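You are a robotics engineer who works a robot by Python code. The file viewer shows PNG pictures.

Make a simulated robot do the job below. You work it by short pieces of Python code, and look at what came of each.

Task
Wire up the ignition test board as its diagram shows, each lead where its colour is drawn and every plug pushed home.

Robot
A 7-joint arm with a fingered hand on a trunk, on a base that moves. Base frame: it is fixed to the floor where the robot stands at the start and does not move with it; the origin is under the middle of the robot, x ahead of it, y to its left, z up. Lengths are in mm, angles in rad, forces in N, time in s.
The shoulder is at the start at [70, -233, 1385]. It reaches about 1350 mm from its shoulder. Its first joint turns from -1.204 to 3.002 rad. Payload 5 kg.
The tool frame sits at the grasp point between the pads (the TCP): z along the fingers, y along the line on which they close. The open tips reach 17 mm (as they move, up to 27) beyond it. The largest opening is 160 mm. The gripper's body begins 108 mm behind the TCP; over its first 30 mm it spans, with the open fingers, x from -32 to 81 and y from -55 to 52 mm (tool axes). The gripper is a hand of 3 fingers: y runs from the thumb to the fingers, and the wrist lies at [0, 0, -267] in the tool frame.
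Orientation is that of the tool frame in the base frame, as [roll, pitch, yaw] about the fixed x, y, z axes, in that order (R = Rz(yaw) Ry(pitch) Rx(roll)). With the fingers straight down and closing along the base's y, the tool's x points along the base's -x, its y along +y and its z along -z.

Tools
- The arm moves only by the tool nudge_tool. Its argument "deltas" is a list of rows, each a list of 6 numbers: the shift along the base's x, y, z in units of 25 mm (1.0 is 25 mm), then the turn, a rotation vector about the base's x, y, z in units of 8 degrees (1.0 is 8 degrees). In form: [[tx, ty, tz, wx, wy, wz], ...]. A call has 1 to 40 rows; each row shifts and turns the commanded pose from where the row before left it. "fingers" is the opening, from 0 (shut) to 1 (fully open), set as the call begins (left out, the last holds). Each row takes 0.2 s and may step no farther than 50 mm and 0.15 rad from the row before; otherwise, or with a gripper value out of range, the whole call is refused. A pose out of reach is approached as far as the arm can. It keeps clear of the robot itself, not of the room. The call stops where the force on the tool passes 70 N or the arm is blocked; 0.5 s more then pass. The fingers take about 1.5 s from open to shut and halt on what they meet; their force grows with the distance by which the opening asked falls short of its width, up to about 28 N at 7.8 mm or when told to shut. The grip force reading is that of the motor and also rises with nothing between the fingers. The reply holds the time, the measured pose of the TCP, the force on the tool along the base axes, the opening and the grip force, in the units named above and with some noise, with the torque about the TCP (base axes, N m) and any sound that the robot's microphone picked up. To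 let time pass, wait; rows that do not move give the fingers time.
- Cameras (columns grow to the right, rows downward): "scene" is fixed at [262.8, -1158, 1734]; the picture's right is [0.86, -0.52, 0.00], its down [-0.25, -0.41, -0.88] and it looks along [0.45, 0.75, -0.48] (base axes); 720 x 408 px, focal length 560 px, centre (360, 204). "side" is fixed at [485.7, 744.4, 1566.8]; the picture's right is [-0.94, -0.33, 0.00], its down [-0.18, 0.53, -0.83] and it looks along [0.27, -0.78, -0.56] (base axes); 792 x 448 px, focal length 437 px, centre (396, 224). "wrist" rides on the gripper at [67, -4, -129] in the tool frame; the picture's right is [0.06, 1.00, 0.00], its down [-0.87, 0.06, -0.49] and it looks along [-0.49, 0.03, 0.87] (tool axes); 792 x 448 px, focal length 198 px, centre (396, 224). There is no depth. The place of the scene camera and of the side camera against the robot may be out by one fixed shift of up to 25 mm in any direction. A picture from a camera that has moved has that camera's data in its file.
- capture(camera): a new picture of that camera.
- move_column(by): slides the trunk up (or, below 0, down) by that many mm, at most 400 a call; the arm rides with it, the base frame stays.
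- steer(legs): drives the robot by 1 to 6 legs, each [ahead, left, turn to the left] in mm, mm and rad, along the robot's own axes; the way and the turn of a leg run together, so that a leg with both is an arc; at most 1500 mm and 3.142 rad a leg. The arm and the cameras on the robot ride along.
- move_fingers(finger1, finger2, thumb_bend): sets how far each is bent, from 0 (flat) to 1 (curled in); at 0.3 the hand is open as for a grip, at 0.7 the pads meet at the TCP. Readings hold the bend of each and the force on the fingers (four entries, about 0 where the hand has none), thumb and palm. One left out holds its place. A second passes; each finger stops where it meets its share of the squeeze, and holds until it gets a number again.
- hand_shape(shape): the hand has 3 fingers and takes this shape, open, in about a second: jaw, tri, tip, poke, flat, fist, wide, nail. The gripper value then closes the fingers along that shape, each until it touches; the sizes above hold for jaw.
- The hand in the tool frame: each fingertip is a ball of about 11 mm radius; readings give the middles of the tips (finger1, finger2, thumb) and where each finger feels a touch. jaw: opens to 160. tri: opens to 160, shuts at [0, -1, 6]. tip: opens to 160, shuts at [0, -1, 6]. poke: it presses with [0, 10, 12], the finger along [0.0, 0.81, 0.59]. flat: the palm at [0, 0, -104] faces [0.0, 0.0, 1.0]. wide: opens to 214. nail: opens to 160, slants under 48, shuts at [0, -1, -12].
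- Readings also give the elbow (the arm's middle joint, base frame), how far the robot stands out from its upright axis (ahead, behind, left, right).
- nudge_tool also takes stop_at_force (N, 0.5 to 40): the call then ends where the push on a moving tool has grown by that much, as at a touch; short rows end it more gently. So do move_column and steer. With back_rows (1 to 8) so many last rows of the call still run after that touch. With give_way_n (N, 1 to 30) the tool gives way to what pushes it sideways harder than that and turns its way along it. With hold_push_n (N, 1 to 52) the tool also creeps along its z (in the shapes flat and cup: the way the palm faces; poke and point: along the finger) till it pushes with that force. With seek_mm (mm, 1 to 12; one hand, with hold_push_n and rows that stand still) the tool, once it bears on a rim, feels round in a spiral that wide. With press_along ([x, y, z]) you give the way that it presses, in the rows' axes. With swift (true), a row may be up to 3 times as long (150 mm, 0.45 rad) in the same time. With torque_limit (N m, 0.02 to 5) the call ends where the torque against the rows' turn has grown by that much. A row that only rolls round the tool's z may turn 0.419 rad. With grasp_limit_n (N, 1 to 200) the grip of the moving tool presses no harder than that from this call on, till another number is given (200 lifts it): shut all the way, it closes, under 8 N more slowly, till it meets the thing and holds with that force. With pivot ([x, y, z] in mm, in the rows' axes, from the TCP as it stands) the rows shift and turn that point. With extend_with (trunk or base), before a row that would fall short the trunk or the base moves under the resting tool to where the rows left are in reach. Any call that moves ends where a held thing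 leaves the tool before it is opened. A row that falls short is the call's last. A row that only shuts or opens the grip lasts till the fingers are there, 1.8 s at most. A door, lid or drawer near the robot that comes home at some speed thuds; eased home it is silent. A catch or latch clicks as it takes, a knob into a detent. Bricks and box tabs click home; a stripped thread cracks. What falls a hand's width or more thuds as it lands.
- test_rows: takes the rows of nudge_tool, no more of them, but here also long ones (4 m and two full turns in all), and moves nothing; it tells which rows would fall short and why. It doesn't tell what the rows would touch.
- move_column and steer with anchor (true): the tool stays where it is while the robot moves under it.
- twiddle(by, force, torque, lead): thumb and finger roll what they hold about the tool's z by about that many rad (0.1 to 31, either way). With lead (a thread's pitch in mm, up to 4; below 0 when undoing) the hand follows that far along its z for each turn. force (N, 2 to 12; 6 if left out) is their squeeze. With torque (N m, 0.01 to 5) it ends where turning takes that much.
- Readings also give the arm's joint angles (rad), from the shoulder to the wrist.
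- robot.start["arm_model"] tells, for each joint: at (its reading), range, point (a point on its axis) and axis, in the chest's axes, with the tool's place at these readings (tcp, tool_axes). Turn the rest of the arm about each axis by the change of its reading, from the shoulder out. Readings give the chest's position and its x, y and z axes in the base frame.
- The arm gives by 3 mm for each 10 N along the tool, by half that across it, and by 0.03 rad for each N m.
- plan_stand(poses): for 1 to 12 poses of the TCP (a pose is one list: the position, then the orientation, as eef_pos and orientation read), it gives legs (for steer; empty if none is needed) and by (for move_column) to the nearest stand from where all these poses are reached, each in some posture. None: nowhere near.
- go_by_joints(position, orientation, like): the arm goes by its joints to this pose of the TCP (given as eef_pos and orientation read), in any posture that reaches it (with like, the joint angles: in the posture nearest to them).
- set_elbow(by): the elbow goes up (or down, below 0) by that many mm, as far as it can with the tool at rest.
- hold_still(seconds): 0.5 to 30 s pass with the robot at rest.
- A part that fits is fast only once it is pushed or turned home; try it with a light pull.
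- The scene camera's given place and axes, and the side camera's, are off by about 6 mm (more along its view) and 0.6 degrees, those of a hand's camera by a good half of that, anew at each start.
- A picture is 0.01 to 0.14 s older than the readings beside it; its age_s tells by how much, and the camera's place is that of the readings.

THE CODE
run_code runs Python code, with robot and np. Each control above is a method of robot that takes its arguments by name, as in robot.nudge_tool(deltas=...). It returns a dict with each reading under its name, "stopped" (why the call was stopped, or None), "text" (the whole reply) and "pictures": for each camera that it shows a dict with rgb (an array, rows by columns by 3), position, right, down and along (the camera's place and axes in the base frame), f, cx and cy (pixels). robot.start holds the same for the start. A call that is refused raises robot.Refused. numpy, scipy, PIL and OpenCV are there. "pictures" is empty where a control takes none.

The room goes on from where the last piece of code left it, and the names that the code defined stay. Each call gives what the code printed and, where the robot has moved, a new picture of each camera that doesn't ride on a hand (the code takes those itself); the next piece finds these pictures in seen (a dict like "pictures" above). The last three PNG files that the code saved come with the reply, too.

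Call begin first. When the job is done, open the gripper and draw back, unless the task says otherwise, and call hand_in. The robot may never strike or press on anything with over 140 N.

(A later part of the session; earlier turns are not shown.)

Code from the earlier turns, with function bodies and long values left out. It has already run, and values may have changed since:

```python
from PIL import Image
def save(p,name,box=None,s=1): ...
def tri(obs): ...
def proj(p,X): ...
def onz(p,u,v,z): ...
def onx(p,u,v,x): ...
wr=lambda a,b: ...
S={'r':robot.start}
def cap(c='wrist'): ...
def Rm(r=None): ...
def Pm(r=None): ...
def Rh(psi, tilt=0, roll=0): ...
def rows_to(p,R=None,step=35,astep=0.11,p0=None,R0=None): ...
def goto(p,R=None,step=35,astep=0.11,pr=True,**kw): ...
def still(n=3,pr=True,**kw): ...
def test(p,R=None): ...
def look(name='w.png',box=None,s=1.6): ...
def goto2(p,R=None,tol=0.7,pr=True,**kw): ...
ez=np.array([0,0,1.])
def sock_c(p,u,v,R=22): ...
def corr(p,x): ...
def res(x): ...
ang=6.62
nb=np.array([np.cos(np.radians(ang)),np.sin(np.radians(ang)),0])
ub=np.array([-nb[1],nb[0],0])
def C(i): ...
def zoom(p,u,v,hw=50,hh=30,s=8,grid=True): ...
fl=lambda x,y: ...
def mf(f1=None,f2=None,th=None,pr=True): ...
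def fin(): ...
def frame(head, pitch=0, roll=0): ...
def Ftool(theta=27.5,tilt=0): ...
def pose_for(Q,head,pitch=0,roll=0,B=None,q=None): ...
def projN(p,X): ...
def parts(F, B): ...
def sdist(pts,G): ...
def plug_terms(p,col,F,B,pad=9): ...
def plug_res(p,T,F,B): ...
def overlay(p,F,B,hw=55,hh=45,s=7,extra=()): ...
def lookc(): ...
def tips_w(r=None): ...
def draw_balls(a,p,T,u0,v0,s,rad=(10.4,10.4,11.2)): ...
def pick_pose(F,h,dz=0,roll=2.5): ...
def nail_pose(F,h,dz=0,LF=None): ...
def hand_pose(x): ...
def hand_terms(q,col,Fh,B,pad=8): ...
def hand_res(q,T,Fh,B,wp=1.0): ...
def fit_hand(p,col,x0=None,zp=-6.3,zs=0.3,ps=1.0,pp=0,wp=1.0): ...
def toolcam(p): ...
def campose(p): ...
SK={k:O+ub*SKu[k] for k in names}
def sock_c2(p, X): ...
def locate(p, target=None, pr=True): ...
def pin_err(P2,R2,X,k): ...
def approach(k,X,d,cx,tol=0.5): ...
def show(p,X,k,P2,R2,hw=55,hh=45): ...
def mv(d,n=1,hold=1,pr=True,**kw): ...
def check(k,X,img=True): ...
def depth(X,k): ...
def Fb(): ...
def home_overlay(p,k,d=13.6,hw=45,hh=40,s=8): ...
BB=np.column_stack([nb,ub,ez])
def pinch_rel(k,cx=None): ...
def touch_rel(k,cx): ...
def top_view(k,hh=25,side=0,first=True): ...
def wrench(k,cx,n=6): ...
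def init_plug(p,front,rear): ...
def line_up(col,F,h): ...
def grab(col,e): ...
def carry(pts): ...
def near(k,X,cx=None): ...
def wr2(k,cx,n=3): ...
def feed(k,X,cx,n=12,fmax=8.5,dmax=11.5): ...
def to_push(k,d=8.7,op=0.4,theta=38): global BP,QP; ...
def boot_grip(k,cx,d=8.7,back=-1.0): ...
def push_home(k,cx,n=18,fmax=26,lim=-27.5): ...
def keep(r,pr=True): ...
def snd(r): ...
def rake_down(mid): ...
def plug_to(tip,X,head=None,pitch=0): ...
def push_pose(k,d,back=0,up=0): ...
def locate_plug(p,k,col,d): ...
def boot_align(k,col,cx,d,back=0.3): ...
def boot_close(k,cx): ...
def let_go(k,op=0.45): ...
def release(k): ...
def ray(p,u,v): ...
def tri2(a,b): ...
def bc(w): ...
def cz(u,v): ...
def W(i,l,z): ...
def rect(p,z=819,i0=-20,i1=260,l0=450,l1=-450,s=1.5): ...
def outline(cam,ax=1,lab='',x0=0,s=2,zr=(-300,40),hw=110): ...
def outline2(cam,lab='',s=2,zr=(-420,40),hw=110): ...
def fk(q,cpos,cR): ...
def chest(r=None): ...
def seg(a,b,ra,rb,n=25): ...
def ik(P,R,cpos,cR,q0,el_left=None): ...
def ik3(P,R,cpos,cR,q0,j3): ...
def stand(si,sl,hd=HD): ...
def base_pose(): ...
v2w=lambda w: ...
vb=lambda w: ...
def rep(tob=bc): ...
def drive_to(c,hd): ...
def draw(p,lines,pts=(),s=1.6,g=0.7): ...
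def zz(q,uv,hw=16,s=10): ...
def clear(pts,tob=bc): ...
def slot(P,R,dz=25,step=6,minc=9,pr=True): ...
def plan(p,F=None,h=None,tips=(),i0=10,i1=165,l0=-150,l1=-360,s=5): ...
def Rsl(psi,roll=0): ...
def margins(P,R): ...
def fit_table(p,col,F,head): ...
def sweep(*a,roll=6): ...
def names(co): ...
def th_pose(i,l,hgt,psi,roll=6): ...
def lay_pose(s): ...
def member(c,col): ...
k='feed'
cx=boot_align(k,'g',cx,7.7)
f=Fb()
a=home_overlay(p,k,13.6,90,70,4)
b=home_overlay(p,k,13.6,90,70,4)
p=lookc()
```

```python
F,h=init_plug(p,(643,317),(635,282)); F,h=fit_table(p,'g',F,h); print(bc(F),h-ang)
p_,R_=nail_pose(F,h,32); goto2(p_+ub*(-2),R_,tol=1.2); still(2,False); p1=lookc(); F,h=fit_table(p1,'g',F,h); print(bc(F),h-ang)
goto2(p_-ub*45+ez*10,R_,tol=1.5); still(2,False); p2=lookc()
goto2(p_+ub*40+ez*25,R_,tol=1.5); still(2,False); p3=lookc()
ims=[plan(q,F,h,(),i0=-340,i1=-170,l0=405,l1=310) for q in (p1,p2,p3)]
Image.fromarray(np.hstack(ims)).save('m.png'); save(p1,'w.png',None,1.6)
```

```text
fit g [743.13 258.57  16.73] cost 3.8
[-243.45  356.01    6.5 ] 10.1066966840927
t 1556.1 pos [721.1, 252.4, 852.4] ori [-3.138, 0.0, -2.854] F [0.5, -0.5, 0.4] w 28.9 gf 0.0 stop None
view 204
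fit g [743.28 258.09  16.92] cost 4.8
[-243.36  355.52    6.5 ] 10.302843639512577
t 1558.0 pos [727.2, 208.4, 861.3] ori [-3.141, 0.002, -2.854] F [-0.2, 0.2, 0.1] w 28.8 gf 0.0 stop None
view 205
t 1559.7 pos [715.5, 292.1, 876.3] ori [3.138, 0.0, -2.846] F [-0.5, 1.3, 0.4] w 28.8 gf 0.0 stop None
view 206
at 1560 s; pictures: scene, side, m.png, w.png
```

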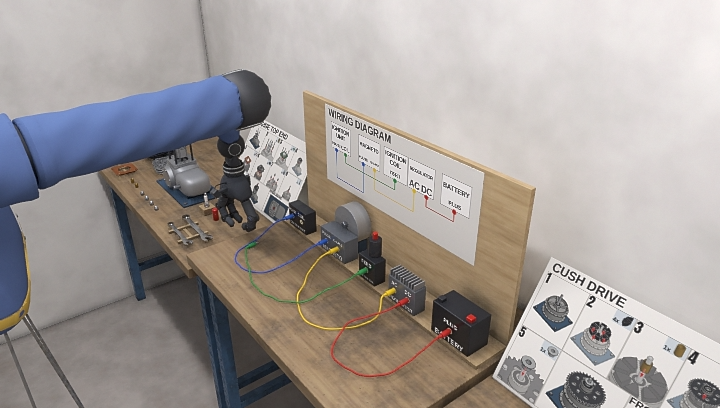

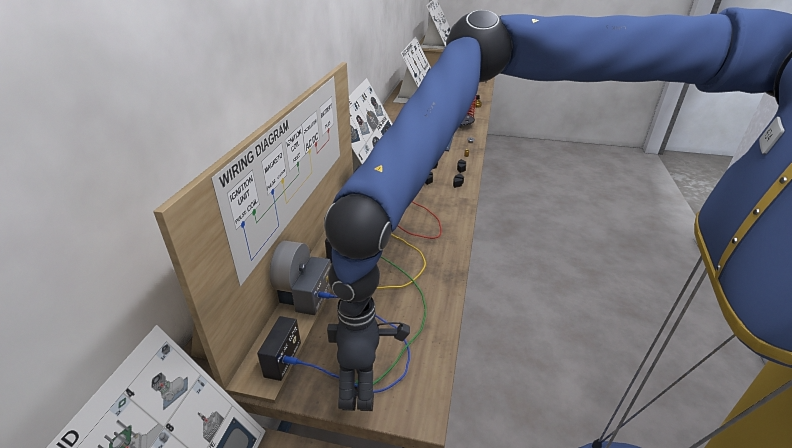

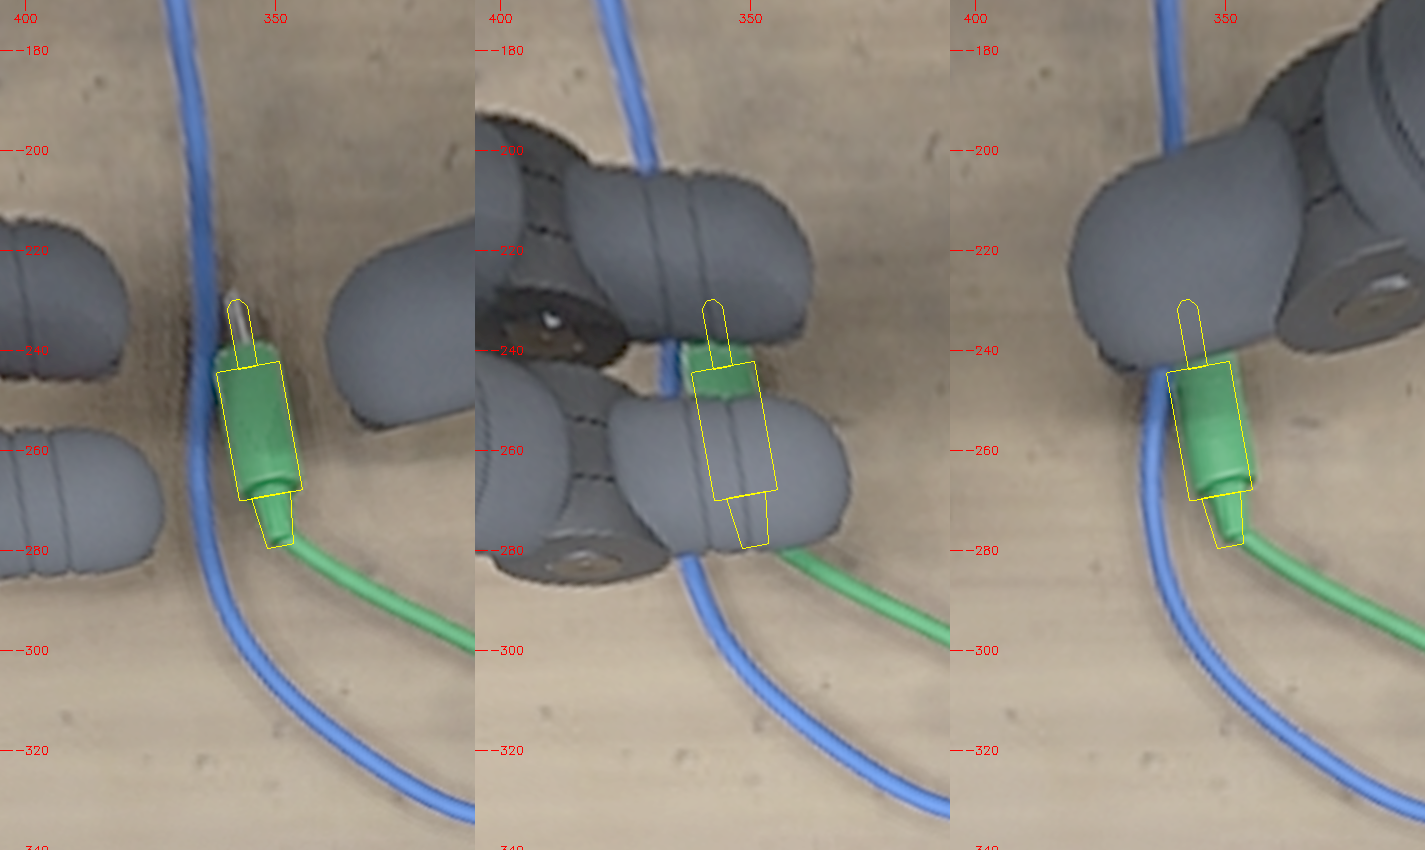

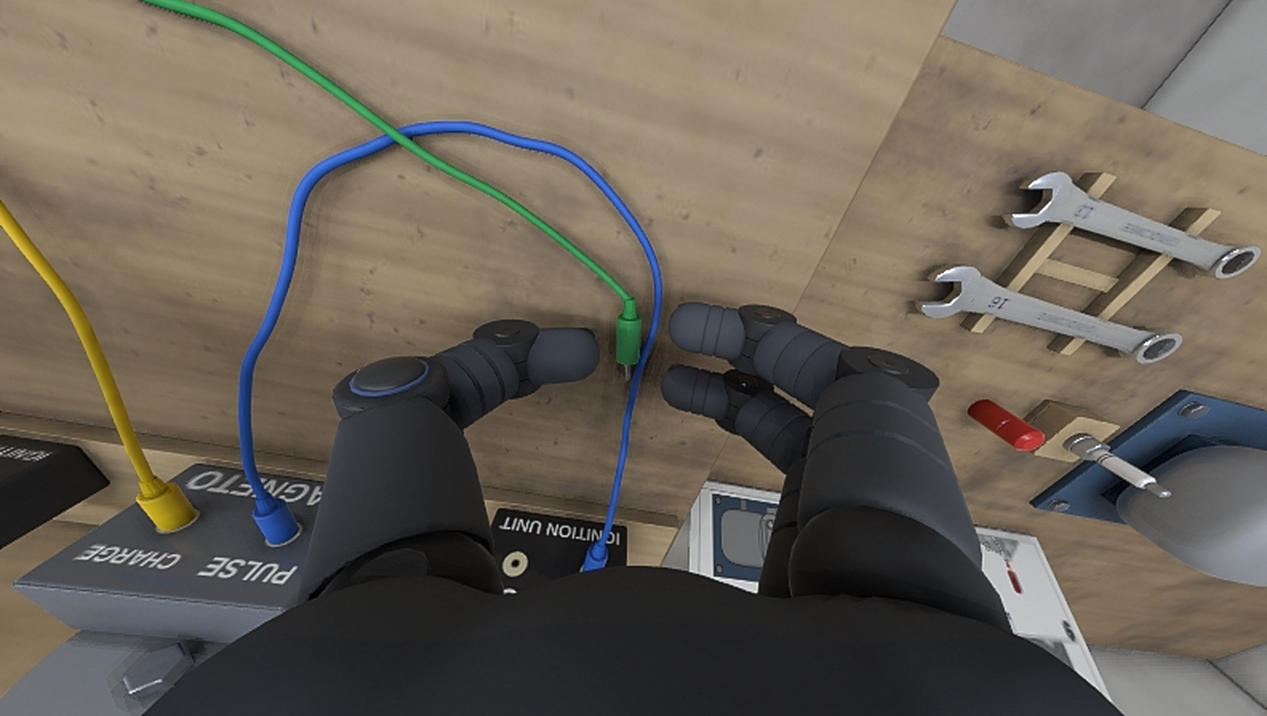

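```python
Rk2=Rh(h-4,0,-6)
f2=np.array(S['r']['fingertips'][1]); print(f2)
def f2_pose(i,l,hh): return W(i,l,819+hh)-Rk2@f2
goto2(f2_pose(-268,377,40),Rk2,tol=1.5,pr=False); goto2(f2_pose(-268,377,19),Rk2,tol=0.8,step=5,pr=False); still(2,False); print([bc(t).round(1) for t in tips_w()],Fb())
ims=[]; p=lookc(); ims.append(plan(p,None,None,tips_w(),i0=-340,i1=-190,l0=400,l1=290,s=4))
for l in [358,340]:
    goto(f2_pose(-267,l,19),Rk2,step=2.5,pr=False,stop_at_force=3); still(2,False); print([bc(t).round(1) for t in tips_w()],Fb())
    p=lookc(); ims.append(plan(p,None,None,tips_w(),i0=-340,i1=-190,l0=400,l1=290,s=4))
Image.fromarray(np.hstack(ims)).save('m.png'); save(p,'w.png',None,1.6)
```

```text
[-15.2  23.3 -11.4]
[array([-299.,  372.,   20.]), array([-269.4,  374.8,   19. ]), array([-279.2,  324.6,   25.2])] [ 0.03  0.06 -0.21]
view 207
[array([-296.4,  357. ,   19.8]), array([-266.8,  359.6,   18.6]), array([-277.1,  309.4,   25.1])] [0.13 0.36 0.13]
view 208
[array([-296.7,  337.3,   20.2]), array([-267.1,  340.1,   19.3]), array([-277. ,  289.9,   25.6])] [0.21 0.23 0.06]
view 209
at 1570 s; pictures: scene, side, m.png, w.png
```

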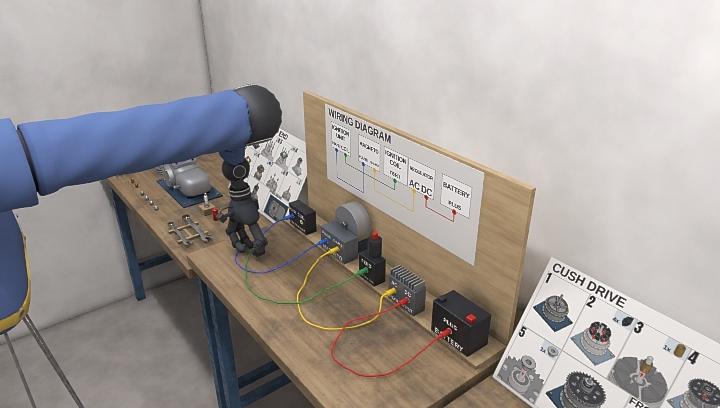

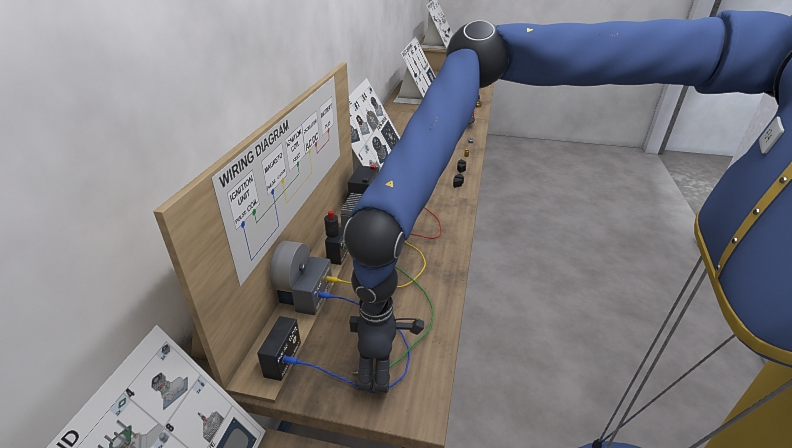

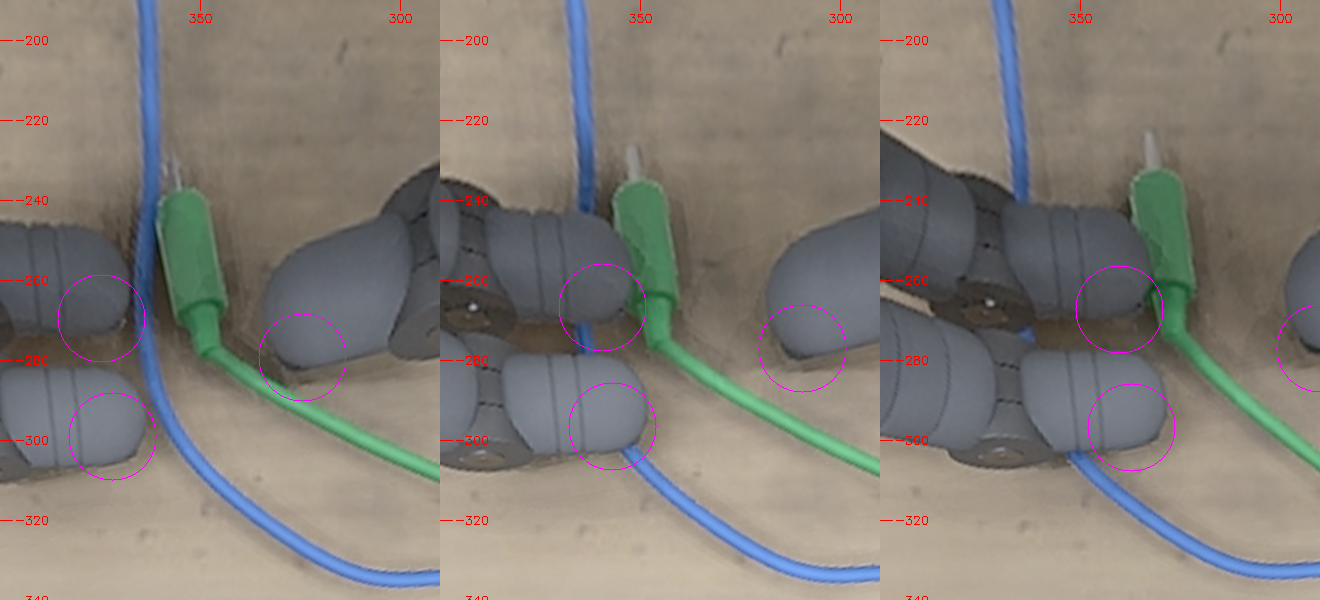

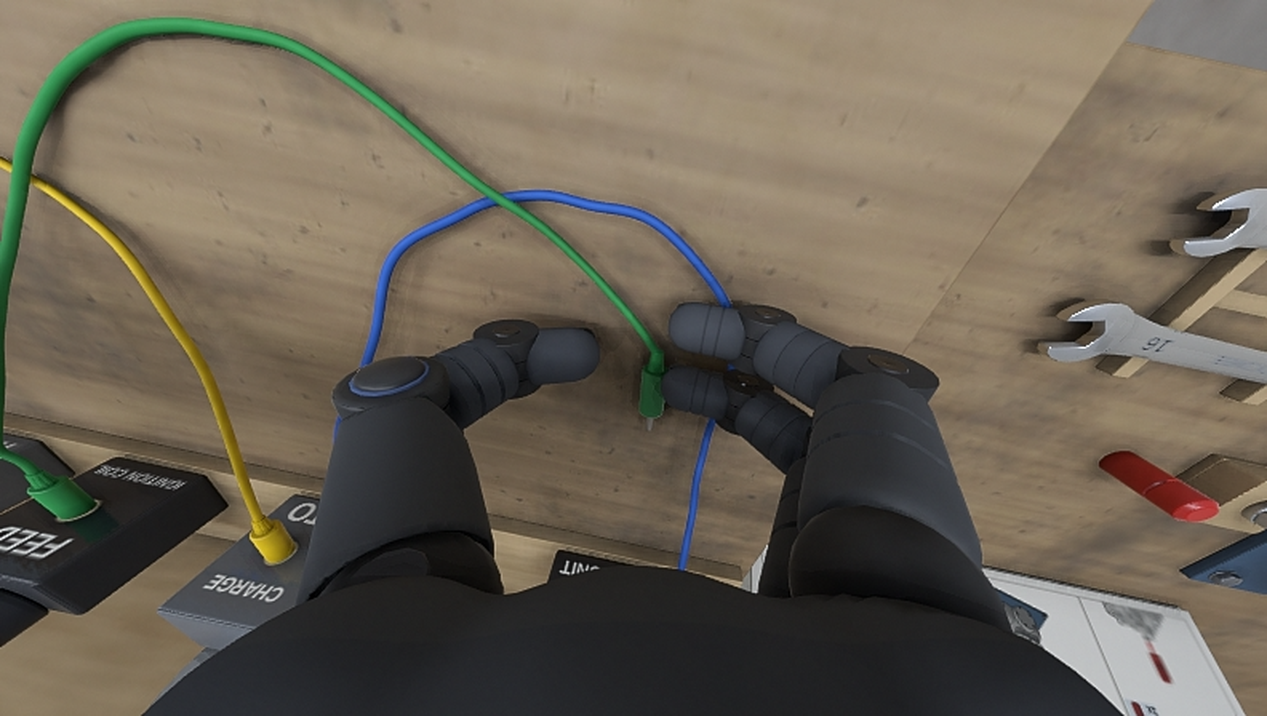

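```python
ims=[]
for i_,l,hh in [(-262,320,18),(-258,300,17),(-258,310,17)]:
    goto(f2_pose(i_,l,hh),Rk2,step=2.5,pr=False,stop_at_force=3); still(4,False); print([bc(t).round(1) for t in tips_w()],Fb())
    p=lookc(); ims.append(plan(p,None,None,tips_w(),i0=-340,i1=-190,l0=360,l1=250,s=4))
Image.fromarray(np.hstack(ims)).save('m.png'); save(p,'w.png',None,1.6)
```

```text
[array([-292.2,  316.5,   20.1]), array([-262.6,  319.4,   19.2]), array([-272.4,  269.1,   25.5])] [ 0.03 -0.37  0.03]
view 210
[array([-286.9,  298. ,   17.2]), array([-257.3,  300.6,   16.1]), array([-267.5,  250.5,   22.6])] [ 0.01 -0.14 -0.07]
view 211
[array([-287.8,  308.4,   18.3]), array([-258.2,  311.2,   17.4]), array([-268. ,  261. ,   23.6])] [-0.1  -0.32  0.45]
view 212
at 1578 s; pictures: scene, side, m.png, w.png
```

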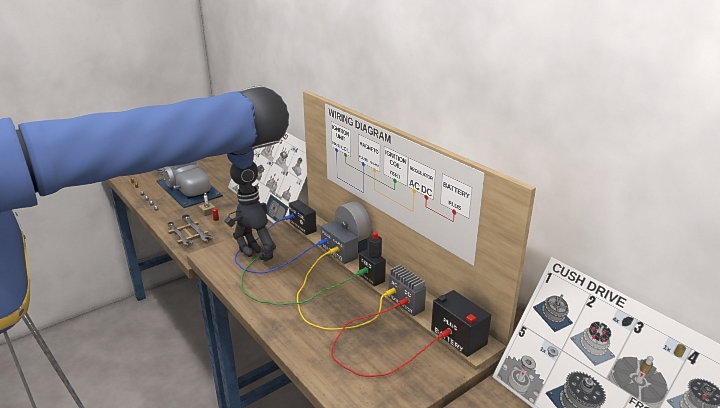

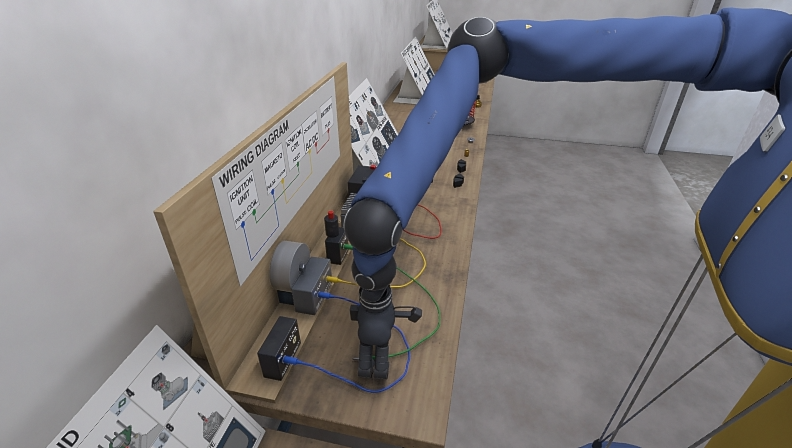

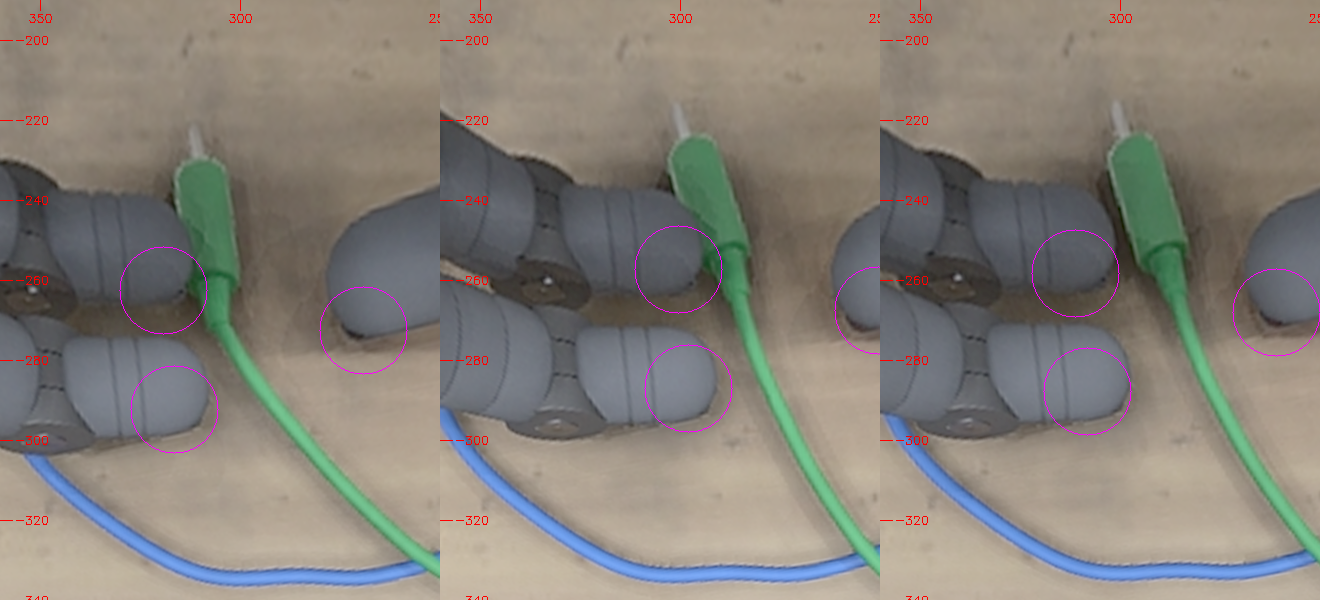

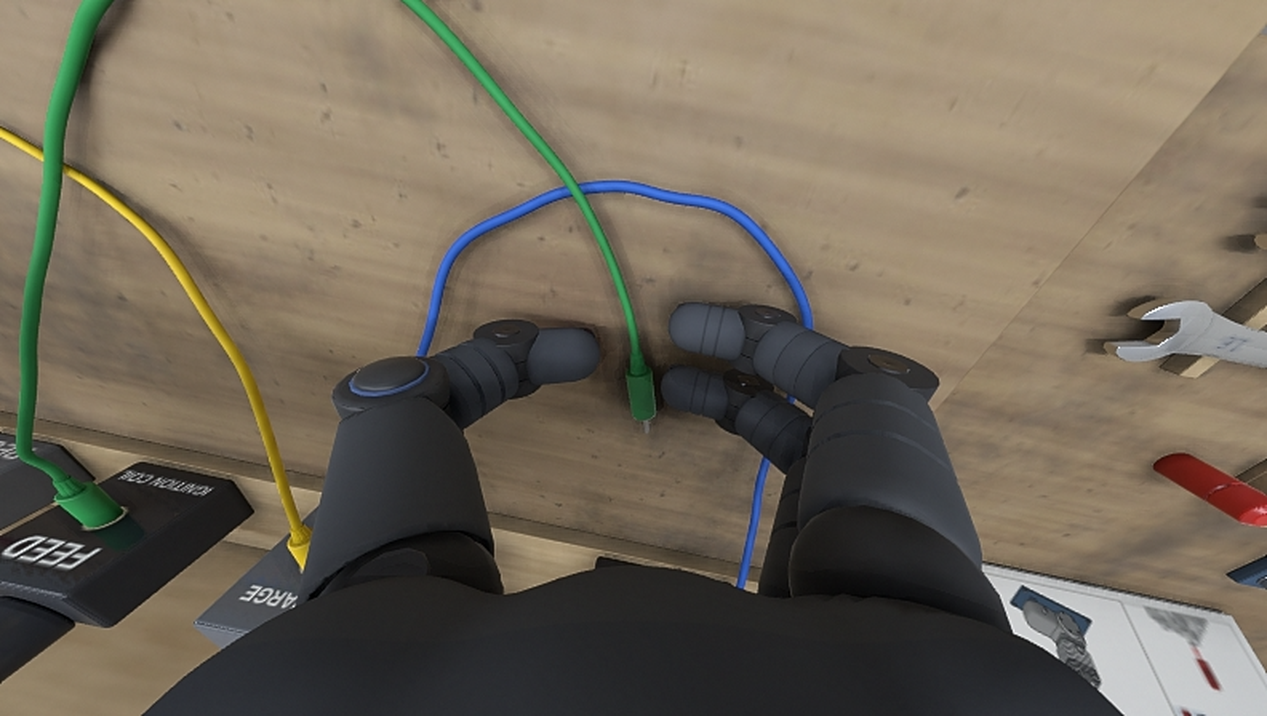

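```python
F,h=init_plug(p,(644,416),(639,372)); F,h=fit_table(p,'g',F,h); print(bc(F),h-ang)
mv([0,0,20],2,0,pr=False)
F,h,e=line_up('g',F,h)
```

```text
fit g [761.94 200.97  23.51] cost 7.4
[-231.41  296.62    6.5 ] 16.885815959797505
t 1580.9 pos [739.6, 190.8, 848.5] ori [3.141, 0.001, -2.733] F [0.2, 0.4, 0.7] w 28.8 gf 0.0 stop None
view 213
fit g [762.67 201.1   23.85] cost 7.6
t 1583.8 pos [740.5, 194.2, 826.2] ori [3.141, 0.005, -2.722] F [1.1, 0.6, 0.8] w 28.8 gf 0.0 stop None
view 214
fit g [762.62 201.6   23.77] cost 13.7
err tool [ 0.07 -0.72  0.64]
  bend [0.68, 0.68, 0.54] tips [[14.5, 23.7, -12.5], [-15.2, 23.3, -11.4], [0.2, -25.9, -12.6]] ff [0.0, 0.0, 0.0, 0.0, 0.1, 0.1] gf 0.1 F [-0.22, -0.13, -0.04] {}
at 1584 s; pictures: scene, side, m.png
```

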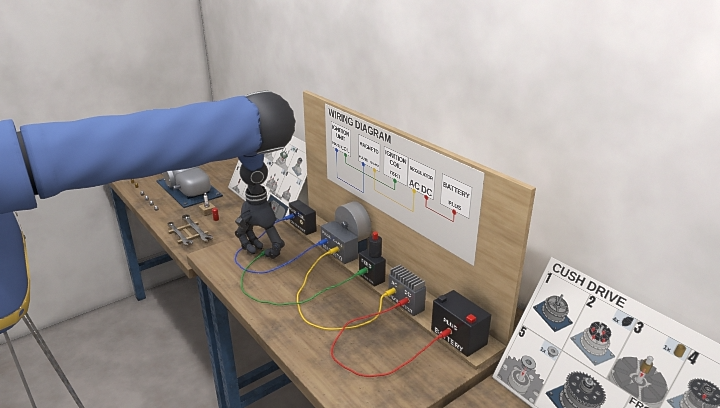

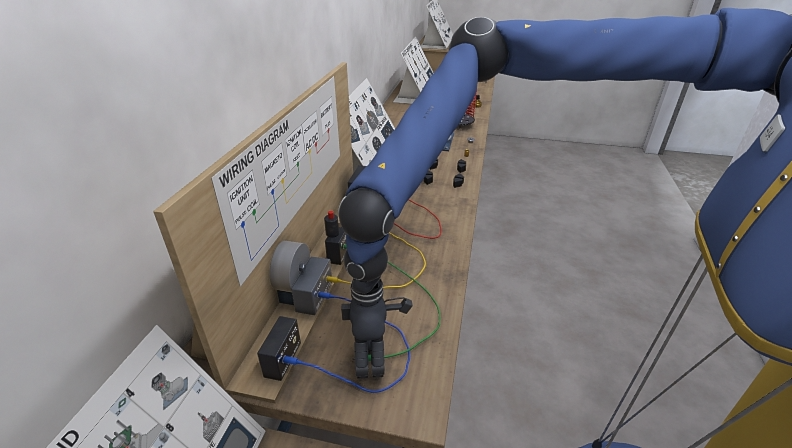

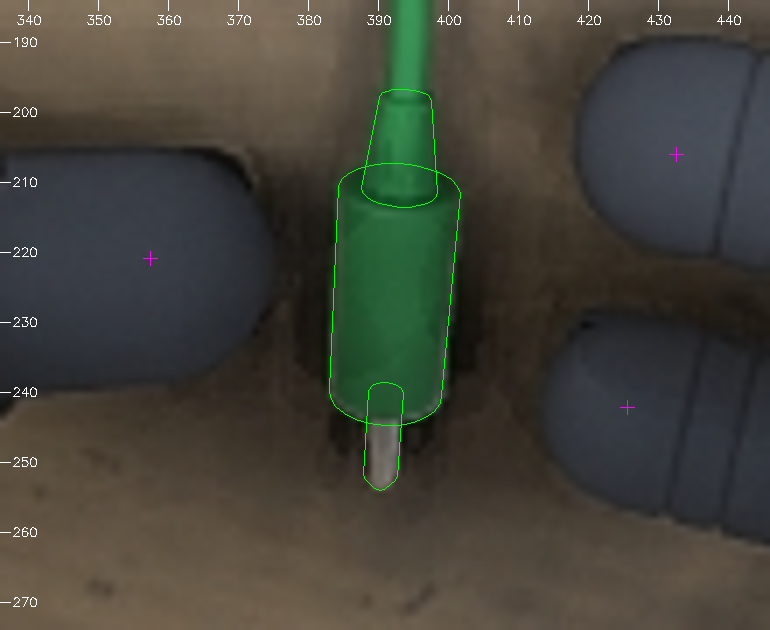

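```python
X=grab('g',e)
k='iuC'
for ROLL in [0,20,28]:
    P_,R_=plug_to(SK[k]+nb*8,X)
    print(ROLL,[((P_+R_@np.array(x)-SK['iuP'])@BB).round().tolist() for x in [(-15,11,-12),(-15,38,-15),(-15,52,-35),(15,38,-15),(0,-38,-17)]])
BP=Ftool(38,45)
for PR in [0,15,25]:
    P_,R_=push_pose(k,8.3,0.3,0.3)
    for y in (38,31):
        print(PR,y,[((P_+R_@np.array(x)-SK['iuP'])@BB).round().tolist() for x in [(15,y,6),(-15,y,6),(15,y+20,-8),(-15,y+20,-8),(15,66,-48),(-15,66,-48),(0,-y-2,5)]])
```

```text
t 1587.5 pos [742.2, 192.8, 819.3] ori [3.141, 0.005, -2.722] F [-0.4, 0.0, 1.6] w 28.9 gf 0.1 stop stopped in row 11: the force on the tool changed by as much as was asked; the commanded pose now lies on the row's line, as far along as the tool got
  bend [0.69, 0.68, 0.54] tips [[14.5, 23.7, -12.5], [-15.2, 23.3, -11.4], [0.2, -25.9, -12.6]] ff [1.0, 0.1, 0.0, 0.0, 0.1, 0.1] gf 0.1 F [-0.4, 0.0, 1.6] {'touch': [[17.7, 18.0, -0.3], None, None]}
t 1588.5 pos [742.3, 193.2, 819.2] ori [3.141, 0.004, -2.724] F [1.0, 1.0, 2.6] w 27.6 gf 0.0 stop None
  bend [0.69, 0.68, 0.54] tips [[14.5, 23.7, -12.5], [-15.2, 23.3, -11.4], [0.2, -25.9, -12.6]] ff [2.7, 0.0, 0.0, 0.0, 0.6, 0.0] gf 0.0 F [0.07, -0.01, 1.91] {'touch': [[17.0, 18.0, -1.7], None, [0.0, -26.5, -1.2]]}
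view 215
t 1590.2 pos [742.1, 193.1, 819.0] ori [-3.14, 0.006, -2.723] F [0.3, 0.0, 1.6] w 6.0 gf 6.4 stop None
  bend [0.74, 0.73, 0.59] tips [[15.3, 11.3, -12.2], [-15.0, 13.0, -11.7], [-0.4, -16.1, -13.5]] ff [2.0, 4.1, 0.0, 0.0, 4.4, 0.0] gf 6.4 F [-0.18, 0.33, 2.91] {'touch': [[13.8, 4.9, -6.5], [-14.8, 8.2, -6.1], [-1.1, -6.8, -10.2]]}
t 1591.5 pos [741.8, 192.3, 831.6] ori [-3.14, 0.006, -2.723] F [0.2, 0.1, -0.1] w 5.3 gf 5.6 stop None
  bend [0.74, 0.73, 0.59] tips [[15.3, 11.3, -12.2], [-15.2, 12.8, -11.2], [-0.4, -16.1, -13.5]] ff [1.5, 2.7, 0.1, 0.0, 4.7, 0.1] gf 5.6 F [0.06, 0.06, 0.26] {'touch': [[12.9, 2.6, -8.8], [-15.0, 3.8, -9.5], [-0.9, -7.3, -10.1]]}
t 1592.5 pos [741.7, 192.4, 831.5] ori [-3.14, 0.006, -2.723] F [-0.6, -0.8, 0.0] w 3.8 gf 11.7 stop None
  bend [0.74, 0.73, 0.6] tips [[15.3, 11.3, -12.2], [-15.2, 12.7, -11.7], [0.8, -15.6, -12.7]] ff [3.2, 5.5, 0.0, 0.0, 9.8, 0.0] gf 11.7 F [-0.14, -0.09, -0.12] {'touch': [[13.0, 3.3, -9.5], [-15.2, 4.5, -9.0], [-1.3, -7.0, -10.3]]}
view 216
in hand [-21.7   -1.82  -6.27  -4.23  -0.3 ] tip [-35.26  -2.82  -6.19] cost 9.5
0 [[-13.0, -38.0, 6.0], [-15.0, -11.0, 9.0], [-16.0, 3.0, 29.0], [-45.0, -14.0, 9.0], [-25.0, -88.0, 11.0]]
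20 [[-13.0, -41.0, 10.0], [-15.0, -17.0, 22.0], [-16.0, -10.0, 45.0], [-45.0, -19.0, 21.0], [-25.0, -90.0, -3.0]]
28 [[-13.0, -42.0, 11.0], [-15.0, -20.0, 26.0], [-16.0, -17.0, 50.0], [-45.0, -22.0, 25.0], [-25.0, -89.0, -8.0]]
0 38 [[-69.0, -34.0, -29.0], [-52.0, -16.0, -12.0], [-87.0, -18.0, -28.0], [-71.0, 0.0, -11.0], [-119.0, -12.0, -3.0], [-102.0, 6.0, 14.0], [-27.0, -86.0, 14.0]]
0 31 [[-66.0, -40.0, -26.0], [-49.0, -21.0, -9.0], [-84.0, -24.0, -25.0], [-68.0, -5.0, -8.0], [-119.0, -12.0, -3.0], [-102.0, 6.0, 14.0], [-30.0, -81.0, 11.0]]
15 38 [[-69.0, -27.0, -24.0], [-52.0, -14.0, -3.0], [-87.0, -12.0, -19.0], [-71.0, 1.0, 2.0], [-119.0, -13.0, 7.0], [-102.0, 1.0, 28.0], [-27.0, -89.0, 4.0]]
15 31 [[-66.0, -33.0, -22.0], [-49.0, -20.0, -1.0], [-84.0, -18.0, -17.0], [-68.0, -5.0, 4.0], [-119.0, -13.0, 7.0], [-102.0, 1.0, 28.0], [-30.0, -83.0, 3.0]]
25 38 [[-69.0, -23.0, -19.0], [-52.0, -14.0, 4.0], [-87.0, -10.0, -12.0], [-71.0, 0.0, 11.0], [-119.0, -14.0, 14.0], [-102.0, -5.0, 36.0], [-27.0, -89.0, -2.0]]
25 31 [[-66.0, -30.0, -19.0], [-49.0, -20.0, 4.0], [-84.0, -16.0, -11.0], [-68.0, -6.0, 12.0], [-119.0, -14.0, 14.0], [-102.0, -5.0, 36.0], [-30.0, -83.0, -3.0]]
at 1593 s; pictures: scene, side, m.png
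```

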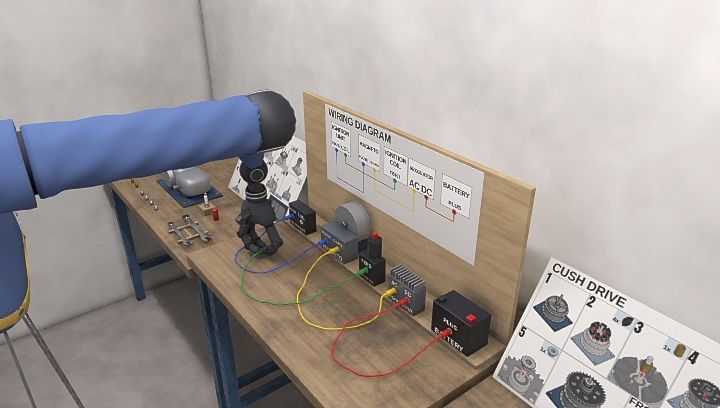

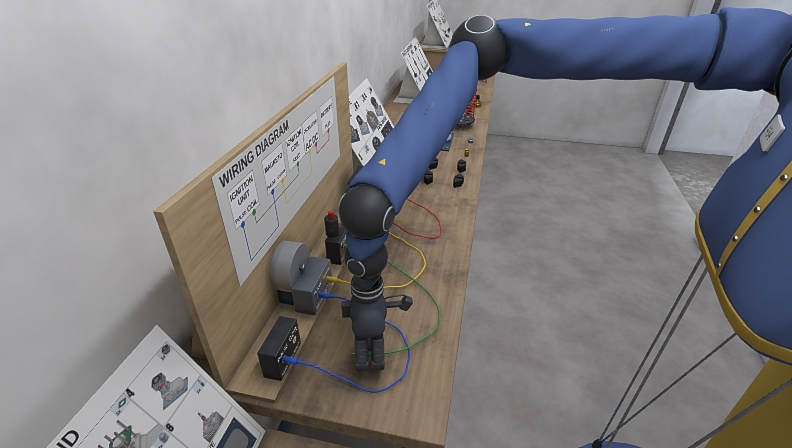

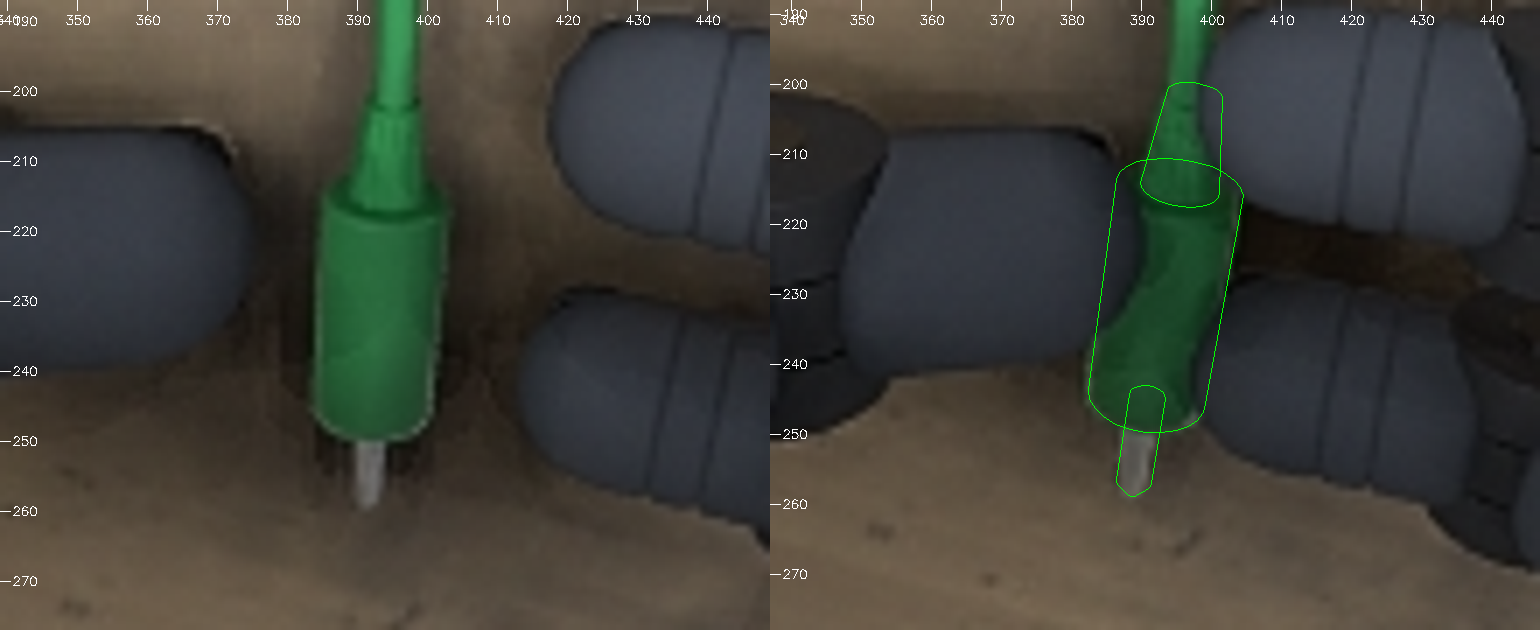

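```python
ROLL=25; k='iuC'
P0=Pm()
Pa,Ra=plug_to(SK[k]-nb*85+ez*18,X)
carry([(P0+np.array([0,0,35]),Rh(ang+10)),(Pa,Ra),plug_to(SK[k]-nb*55+ez*8,X)])
still(2,False); fin()
p=lookc(); X2,q=fit_hand(p,'g',X); save(p,'w.png',None,1.6)
Image.fromarray((255*(overlay(q,*hand_pose(X2))/255.)**0.7).astype(np.uint8)).save('m.png')
```

```text
t 1593.6 pos [740.8, 192.5, 866.9] ori [-3.138, -0.003, -2.849] F [-0.9, -0.7, 0.1] w 3.8 gf 11.4 stop None
t 1595.4 pos [771.3, 224.5, 883.8] ori [2.708, 0.033, -2.964] F [0.2, 1.1, 0.0] w 3.4 gf 12.3 stop None
t 1596.4 pos [800.9, 224.6, 869.1] ori [2.702, 0.035, -2.963] F [0.5, -0.5, 0.7] w 3.4 gf 11.7 stop None
  bend [0.74, 0.73, 0.6] tips [[15.3, 11.3, -12.2], [-15.2, 12.7, -11.7], [0.8, -15.6, -12.7]] ff [3.2, 5.4, 0.0, 0.0, 9.7, 0.0] gf 11.9 F [0.12, 0.11, -0.24] {'touch': [[12.8, 2.7, -8.0], [-14.9, 3.8, -9.1], [-1.2, -7.0, -9.4]]}
view 217
in hand [-21.8   -2.03  -6.17  -4.53  -0.42] tip [-35.36  -3.1   -6.07] cost 6.5
at 1597 s; pictures: scene, side, w.png, m.png
```

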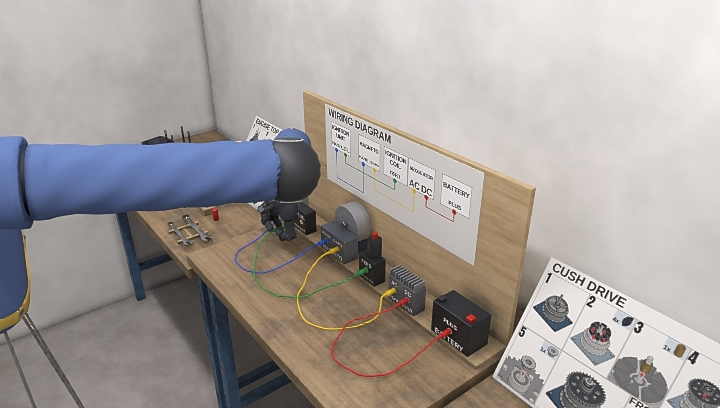

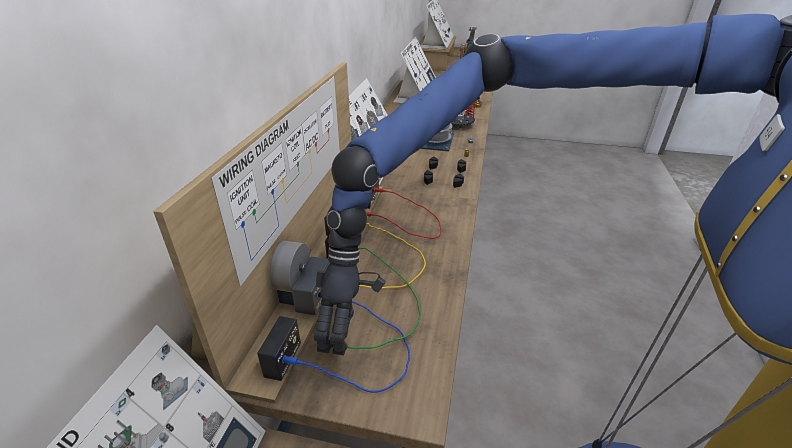

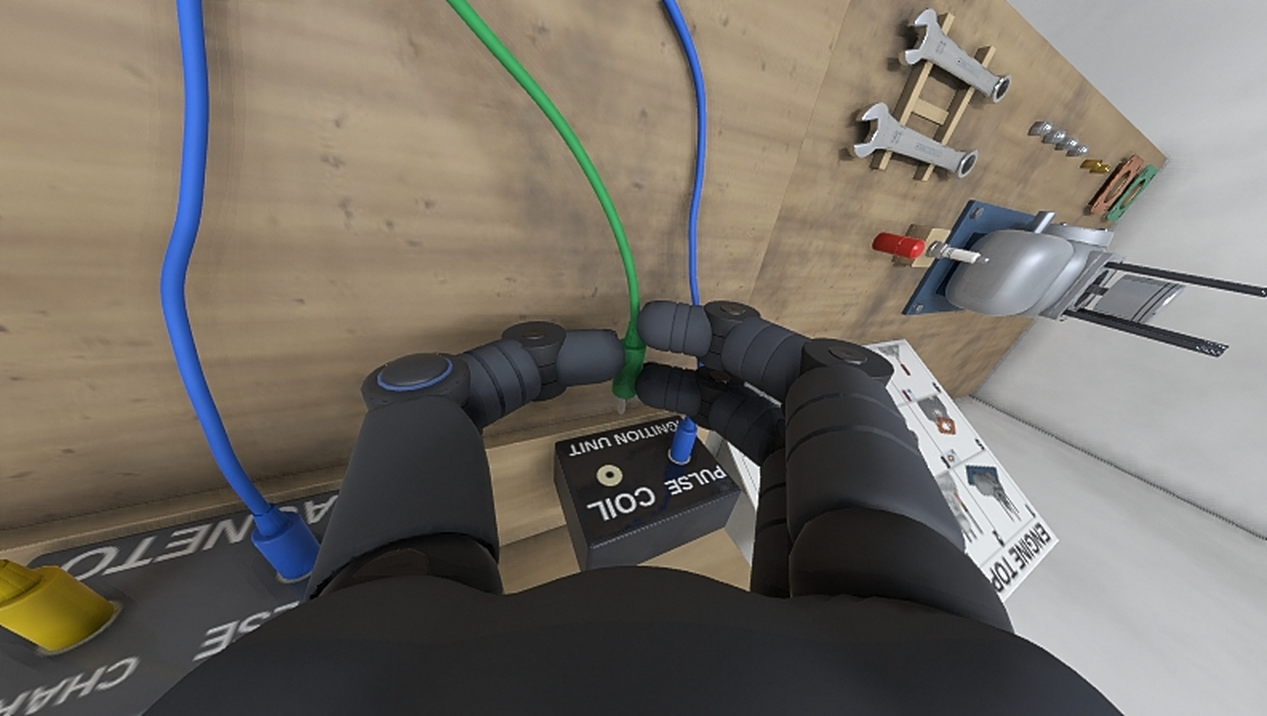

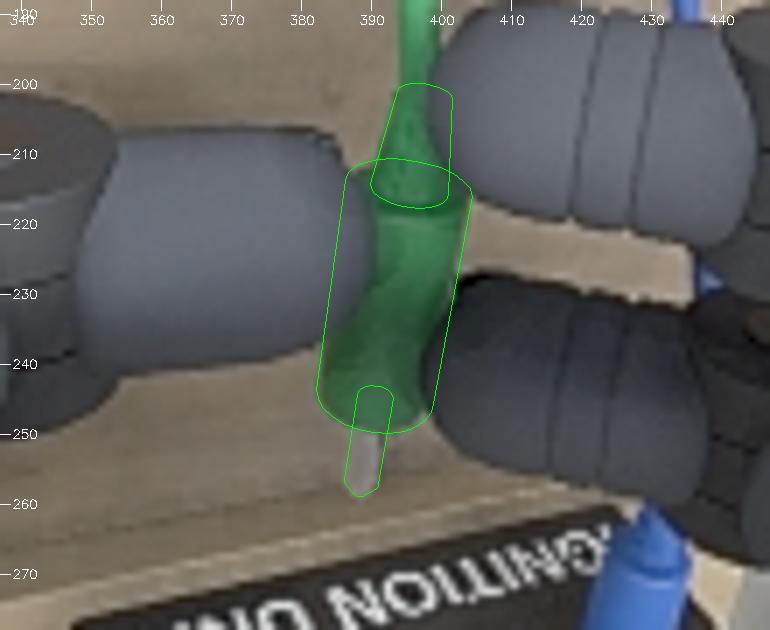

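```python
X=(X+X2)/2
e,cx=near(k,X); print(e,cx); fin()
```

```text
t 1599.6 pos [825.6, 230.3, 863.2] ori [2.704, 0.037, -2.962] F [-0.1, -0.3, 0.6] w 3.4 gf 12.0 stop None
view 218
  seen {'iuC': [-0.0, -0.0]} corr [-0.94  0.06 -1.06] [-0.    0.02  0.  ]
  pin vs iuC (in,left,up) [-29.     0.37  -1.12] yaw -0.2 pitch -0.1
t 1602.5 pos [844.7, 230.5, 864.8] ori [2.705, 0.041, -2.96] F [0.2, 0.1, -0.7] w 3.4 gf 12.4 stop None
view 219
  seen {'iuC': [0.0, 0.0]} corr [ 0.6  -0.03  0.56] [ 0.   -0.01 -0.  ]
  pin vs iuC (in,left,up) [-10.13  -1.73   1.62] yaw -0.1 pitch 0.1
t 1604.1 pos [850.8, 233.0, 862.1] ori [2.706, 0.04, -2.96] F [-0.1, 0.9, -1.3] w 3.4 gf 11.9 stop None
view 220
  seen {'iuC': [-0.0, 0.0]} corr [ 1.33 -0.78  0.71] [ 0.   -0.01 -0.01]
  pin vs iuC (in,left,up) [-3.79  0.03 -0.15] yaw -0.0 pitch 0.2
[-3.79  0.03 -0.15] [ 1.33 -0.78  0.71  0.   -0.   -0.  ]
  bend [0.74, 0.73, 0.6] tips [[15.3, 11.3, -12.2], [-15.2, 12.7, -11.7], [0.8, -15.6, -12.7]] ff [3.2, 5.1, 0.0, 0.0, 9.7, 0.0] gf 11.9 F [-0.09, -0.27, -0.4] {'touch': [[13.3, 2.5, -8.4], [-15.6, 3.8, -8.9], [-1.5, -6.0, -9.8]]}
at 1604 s; pictures: scene, side, m.png
```

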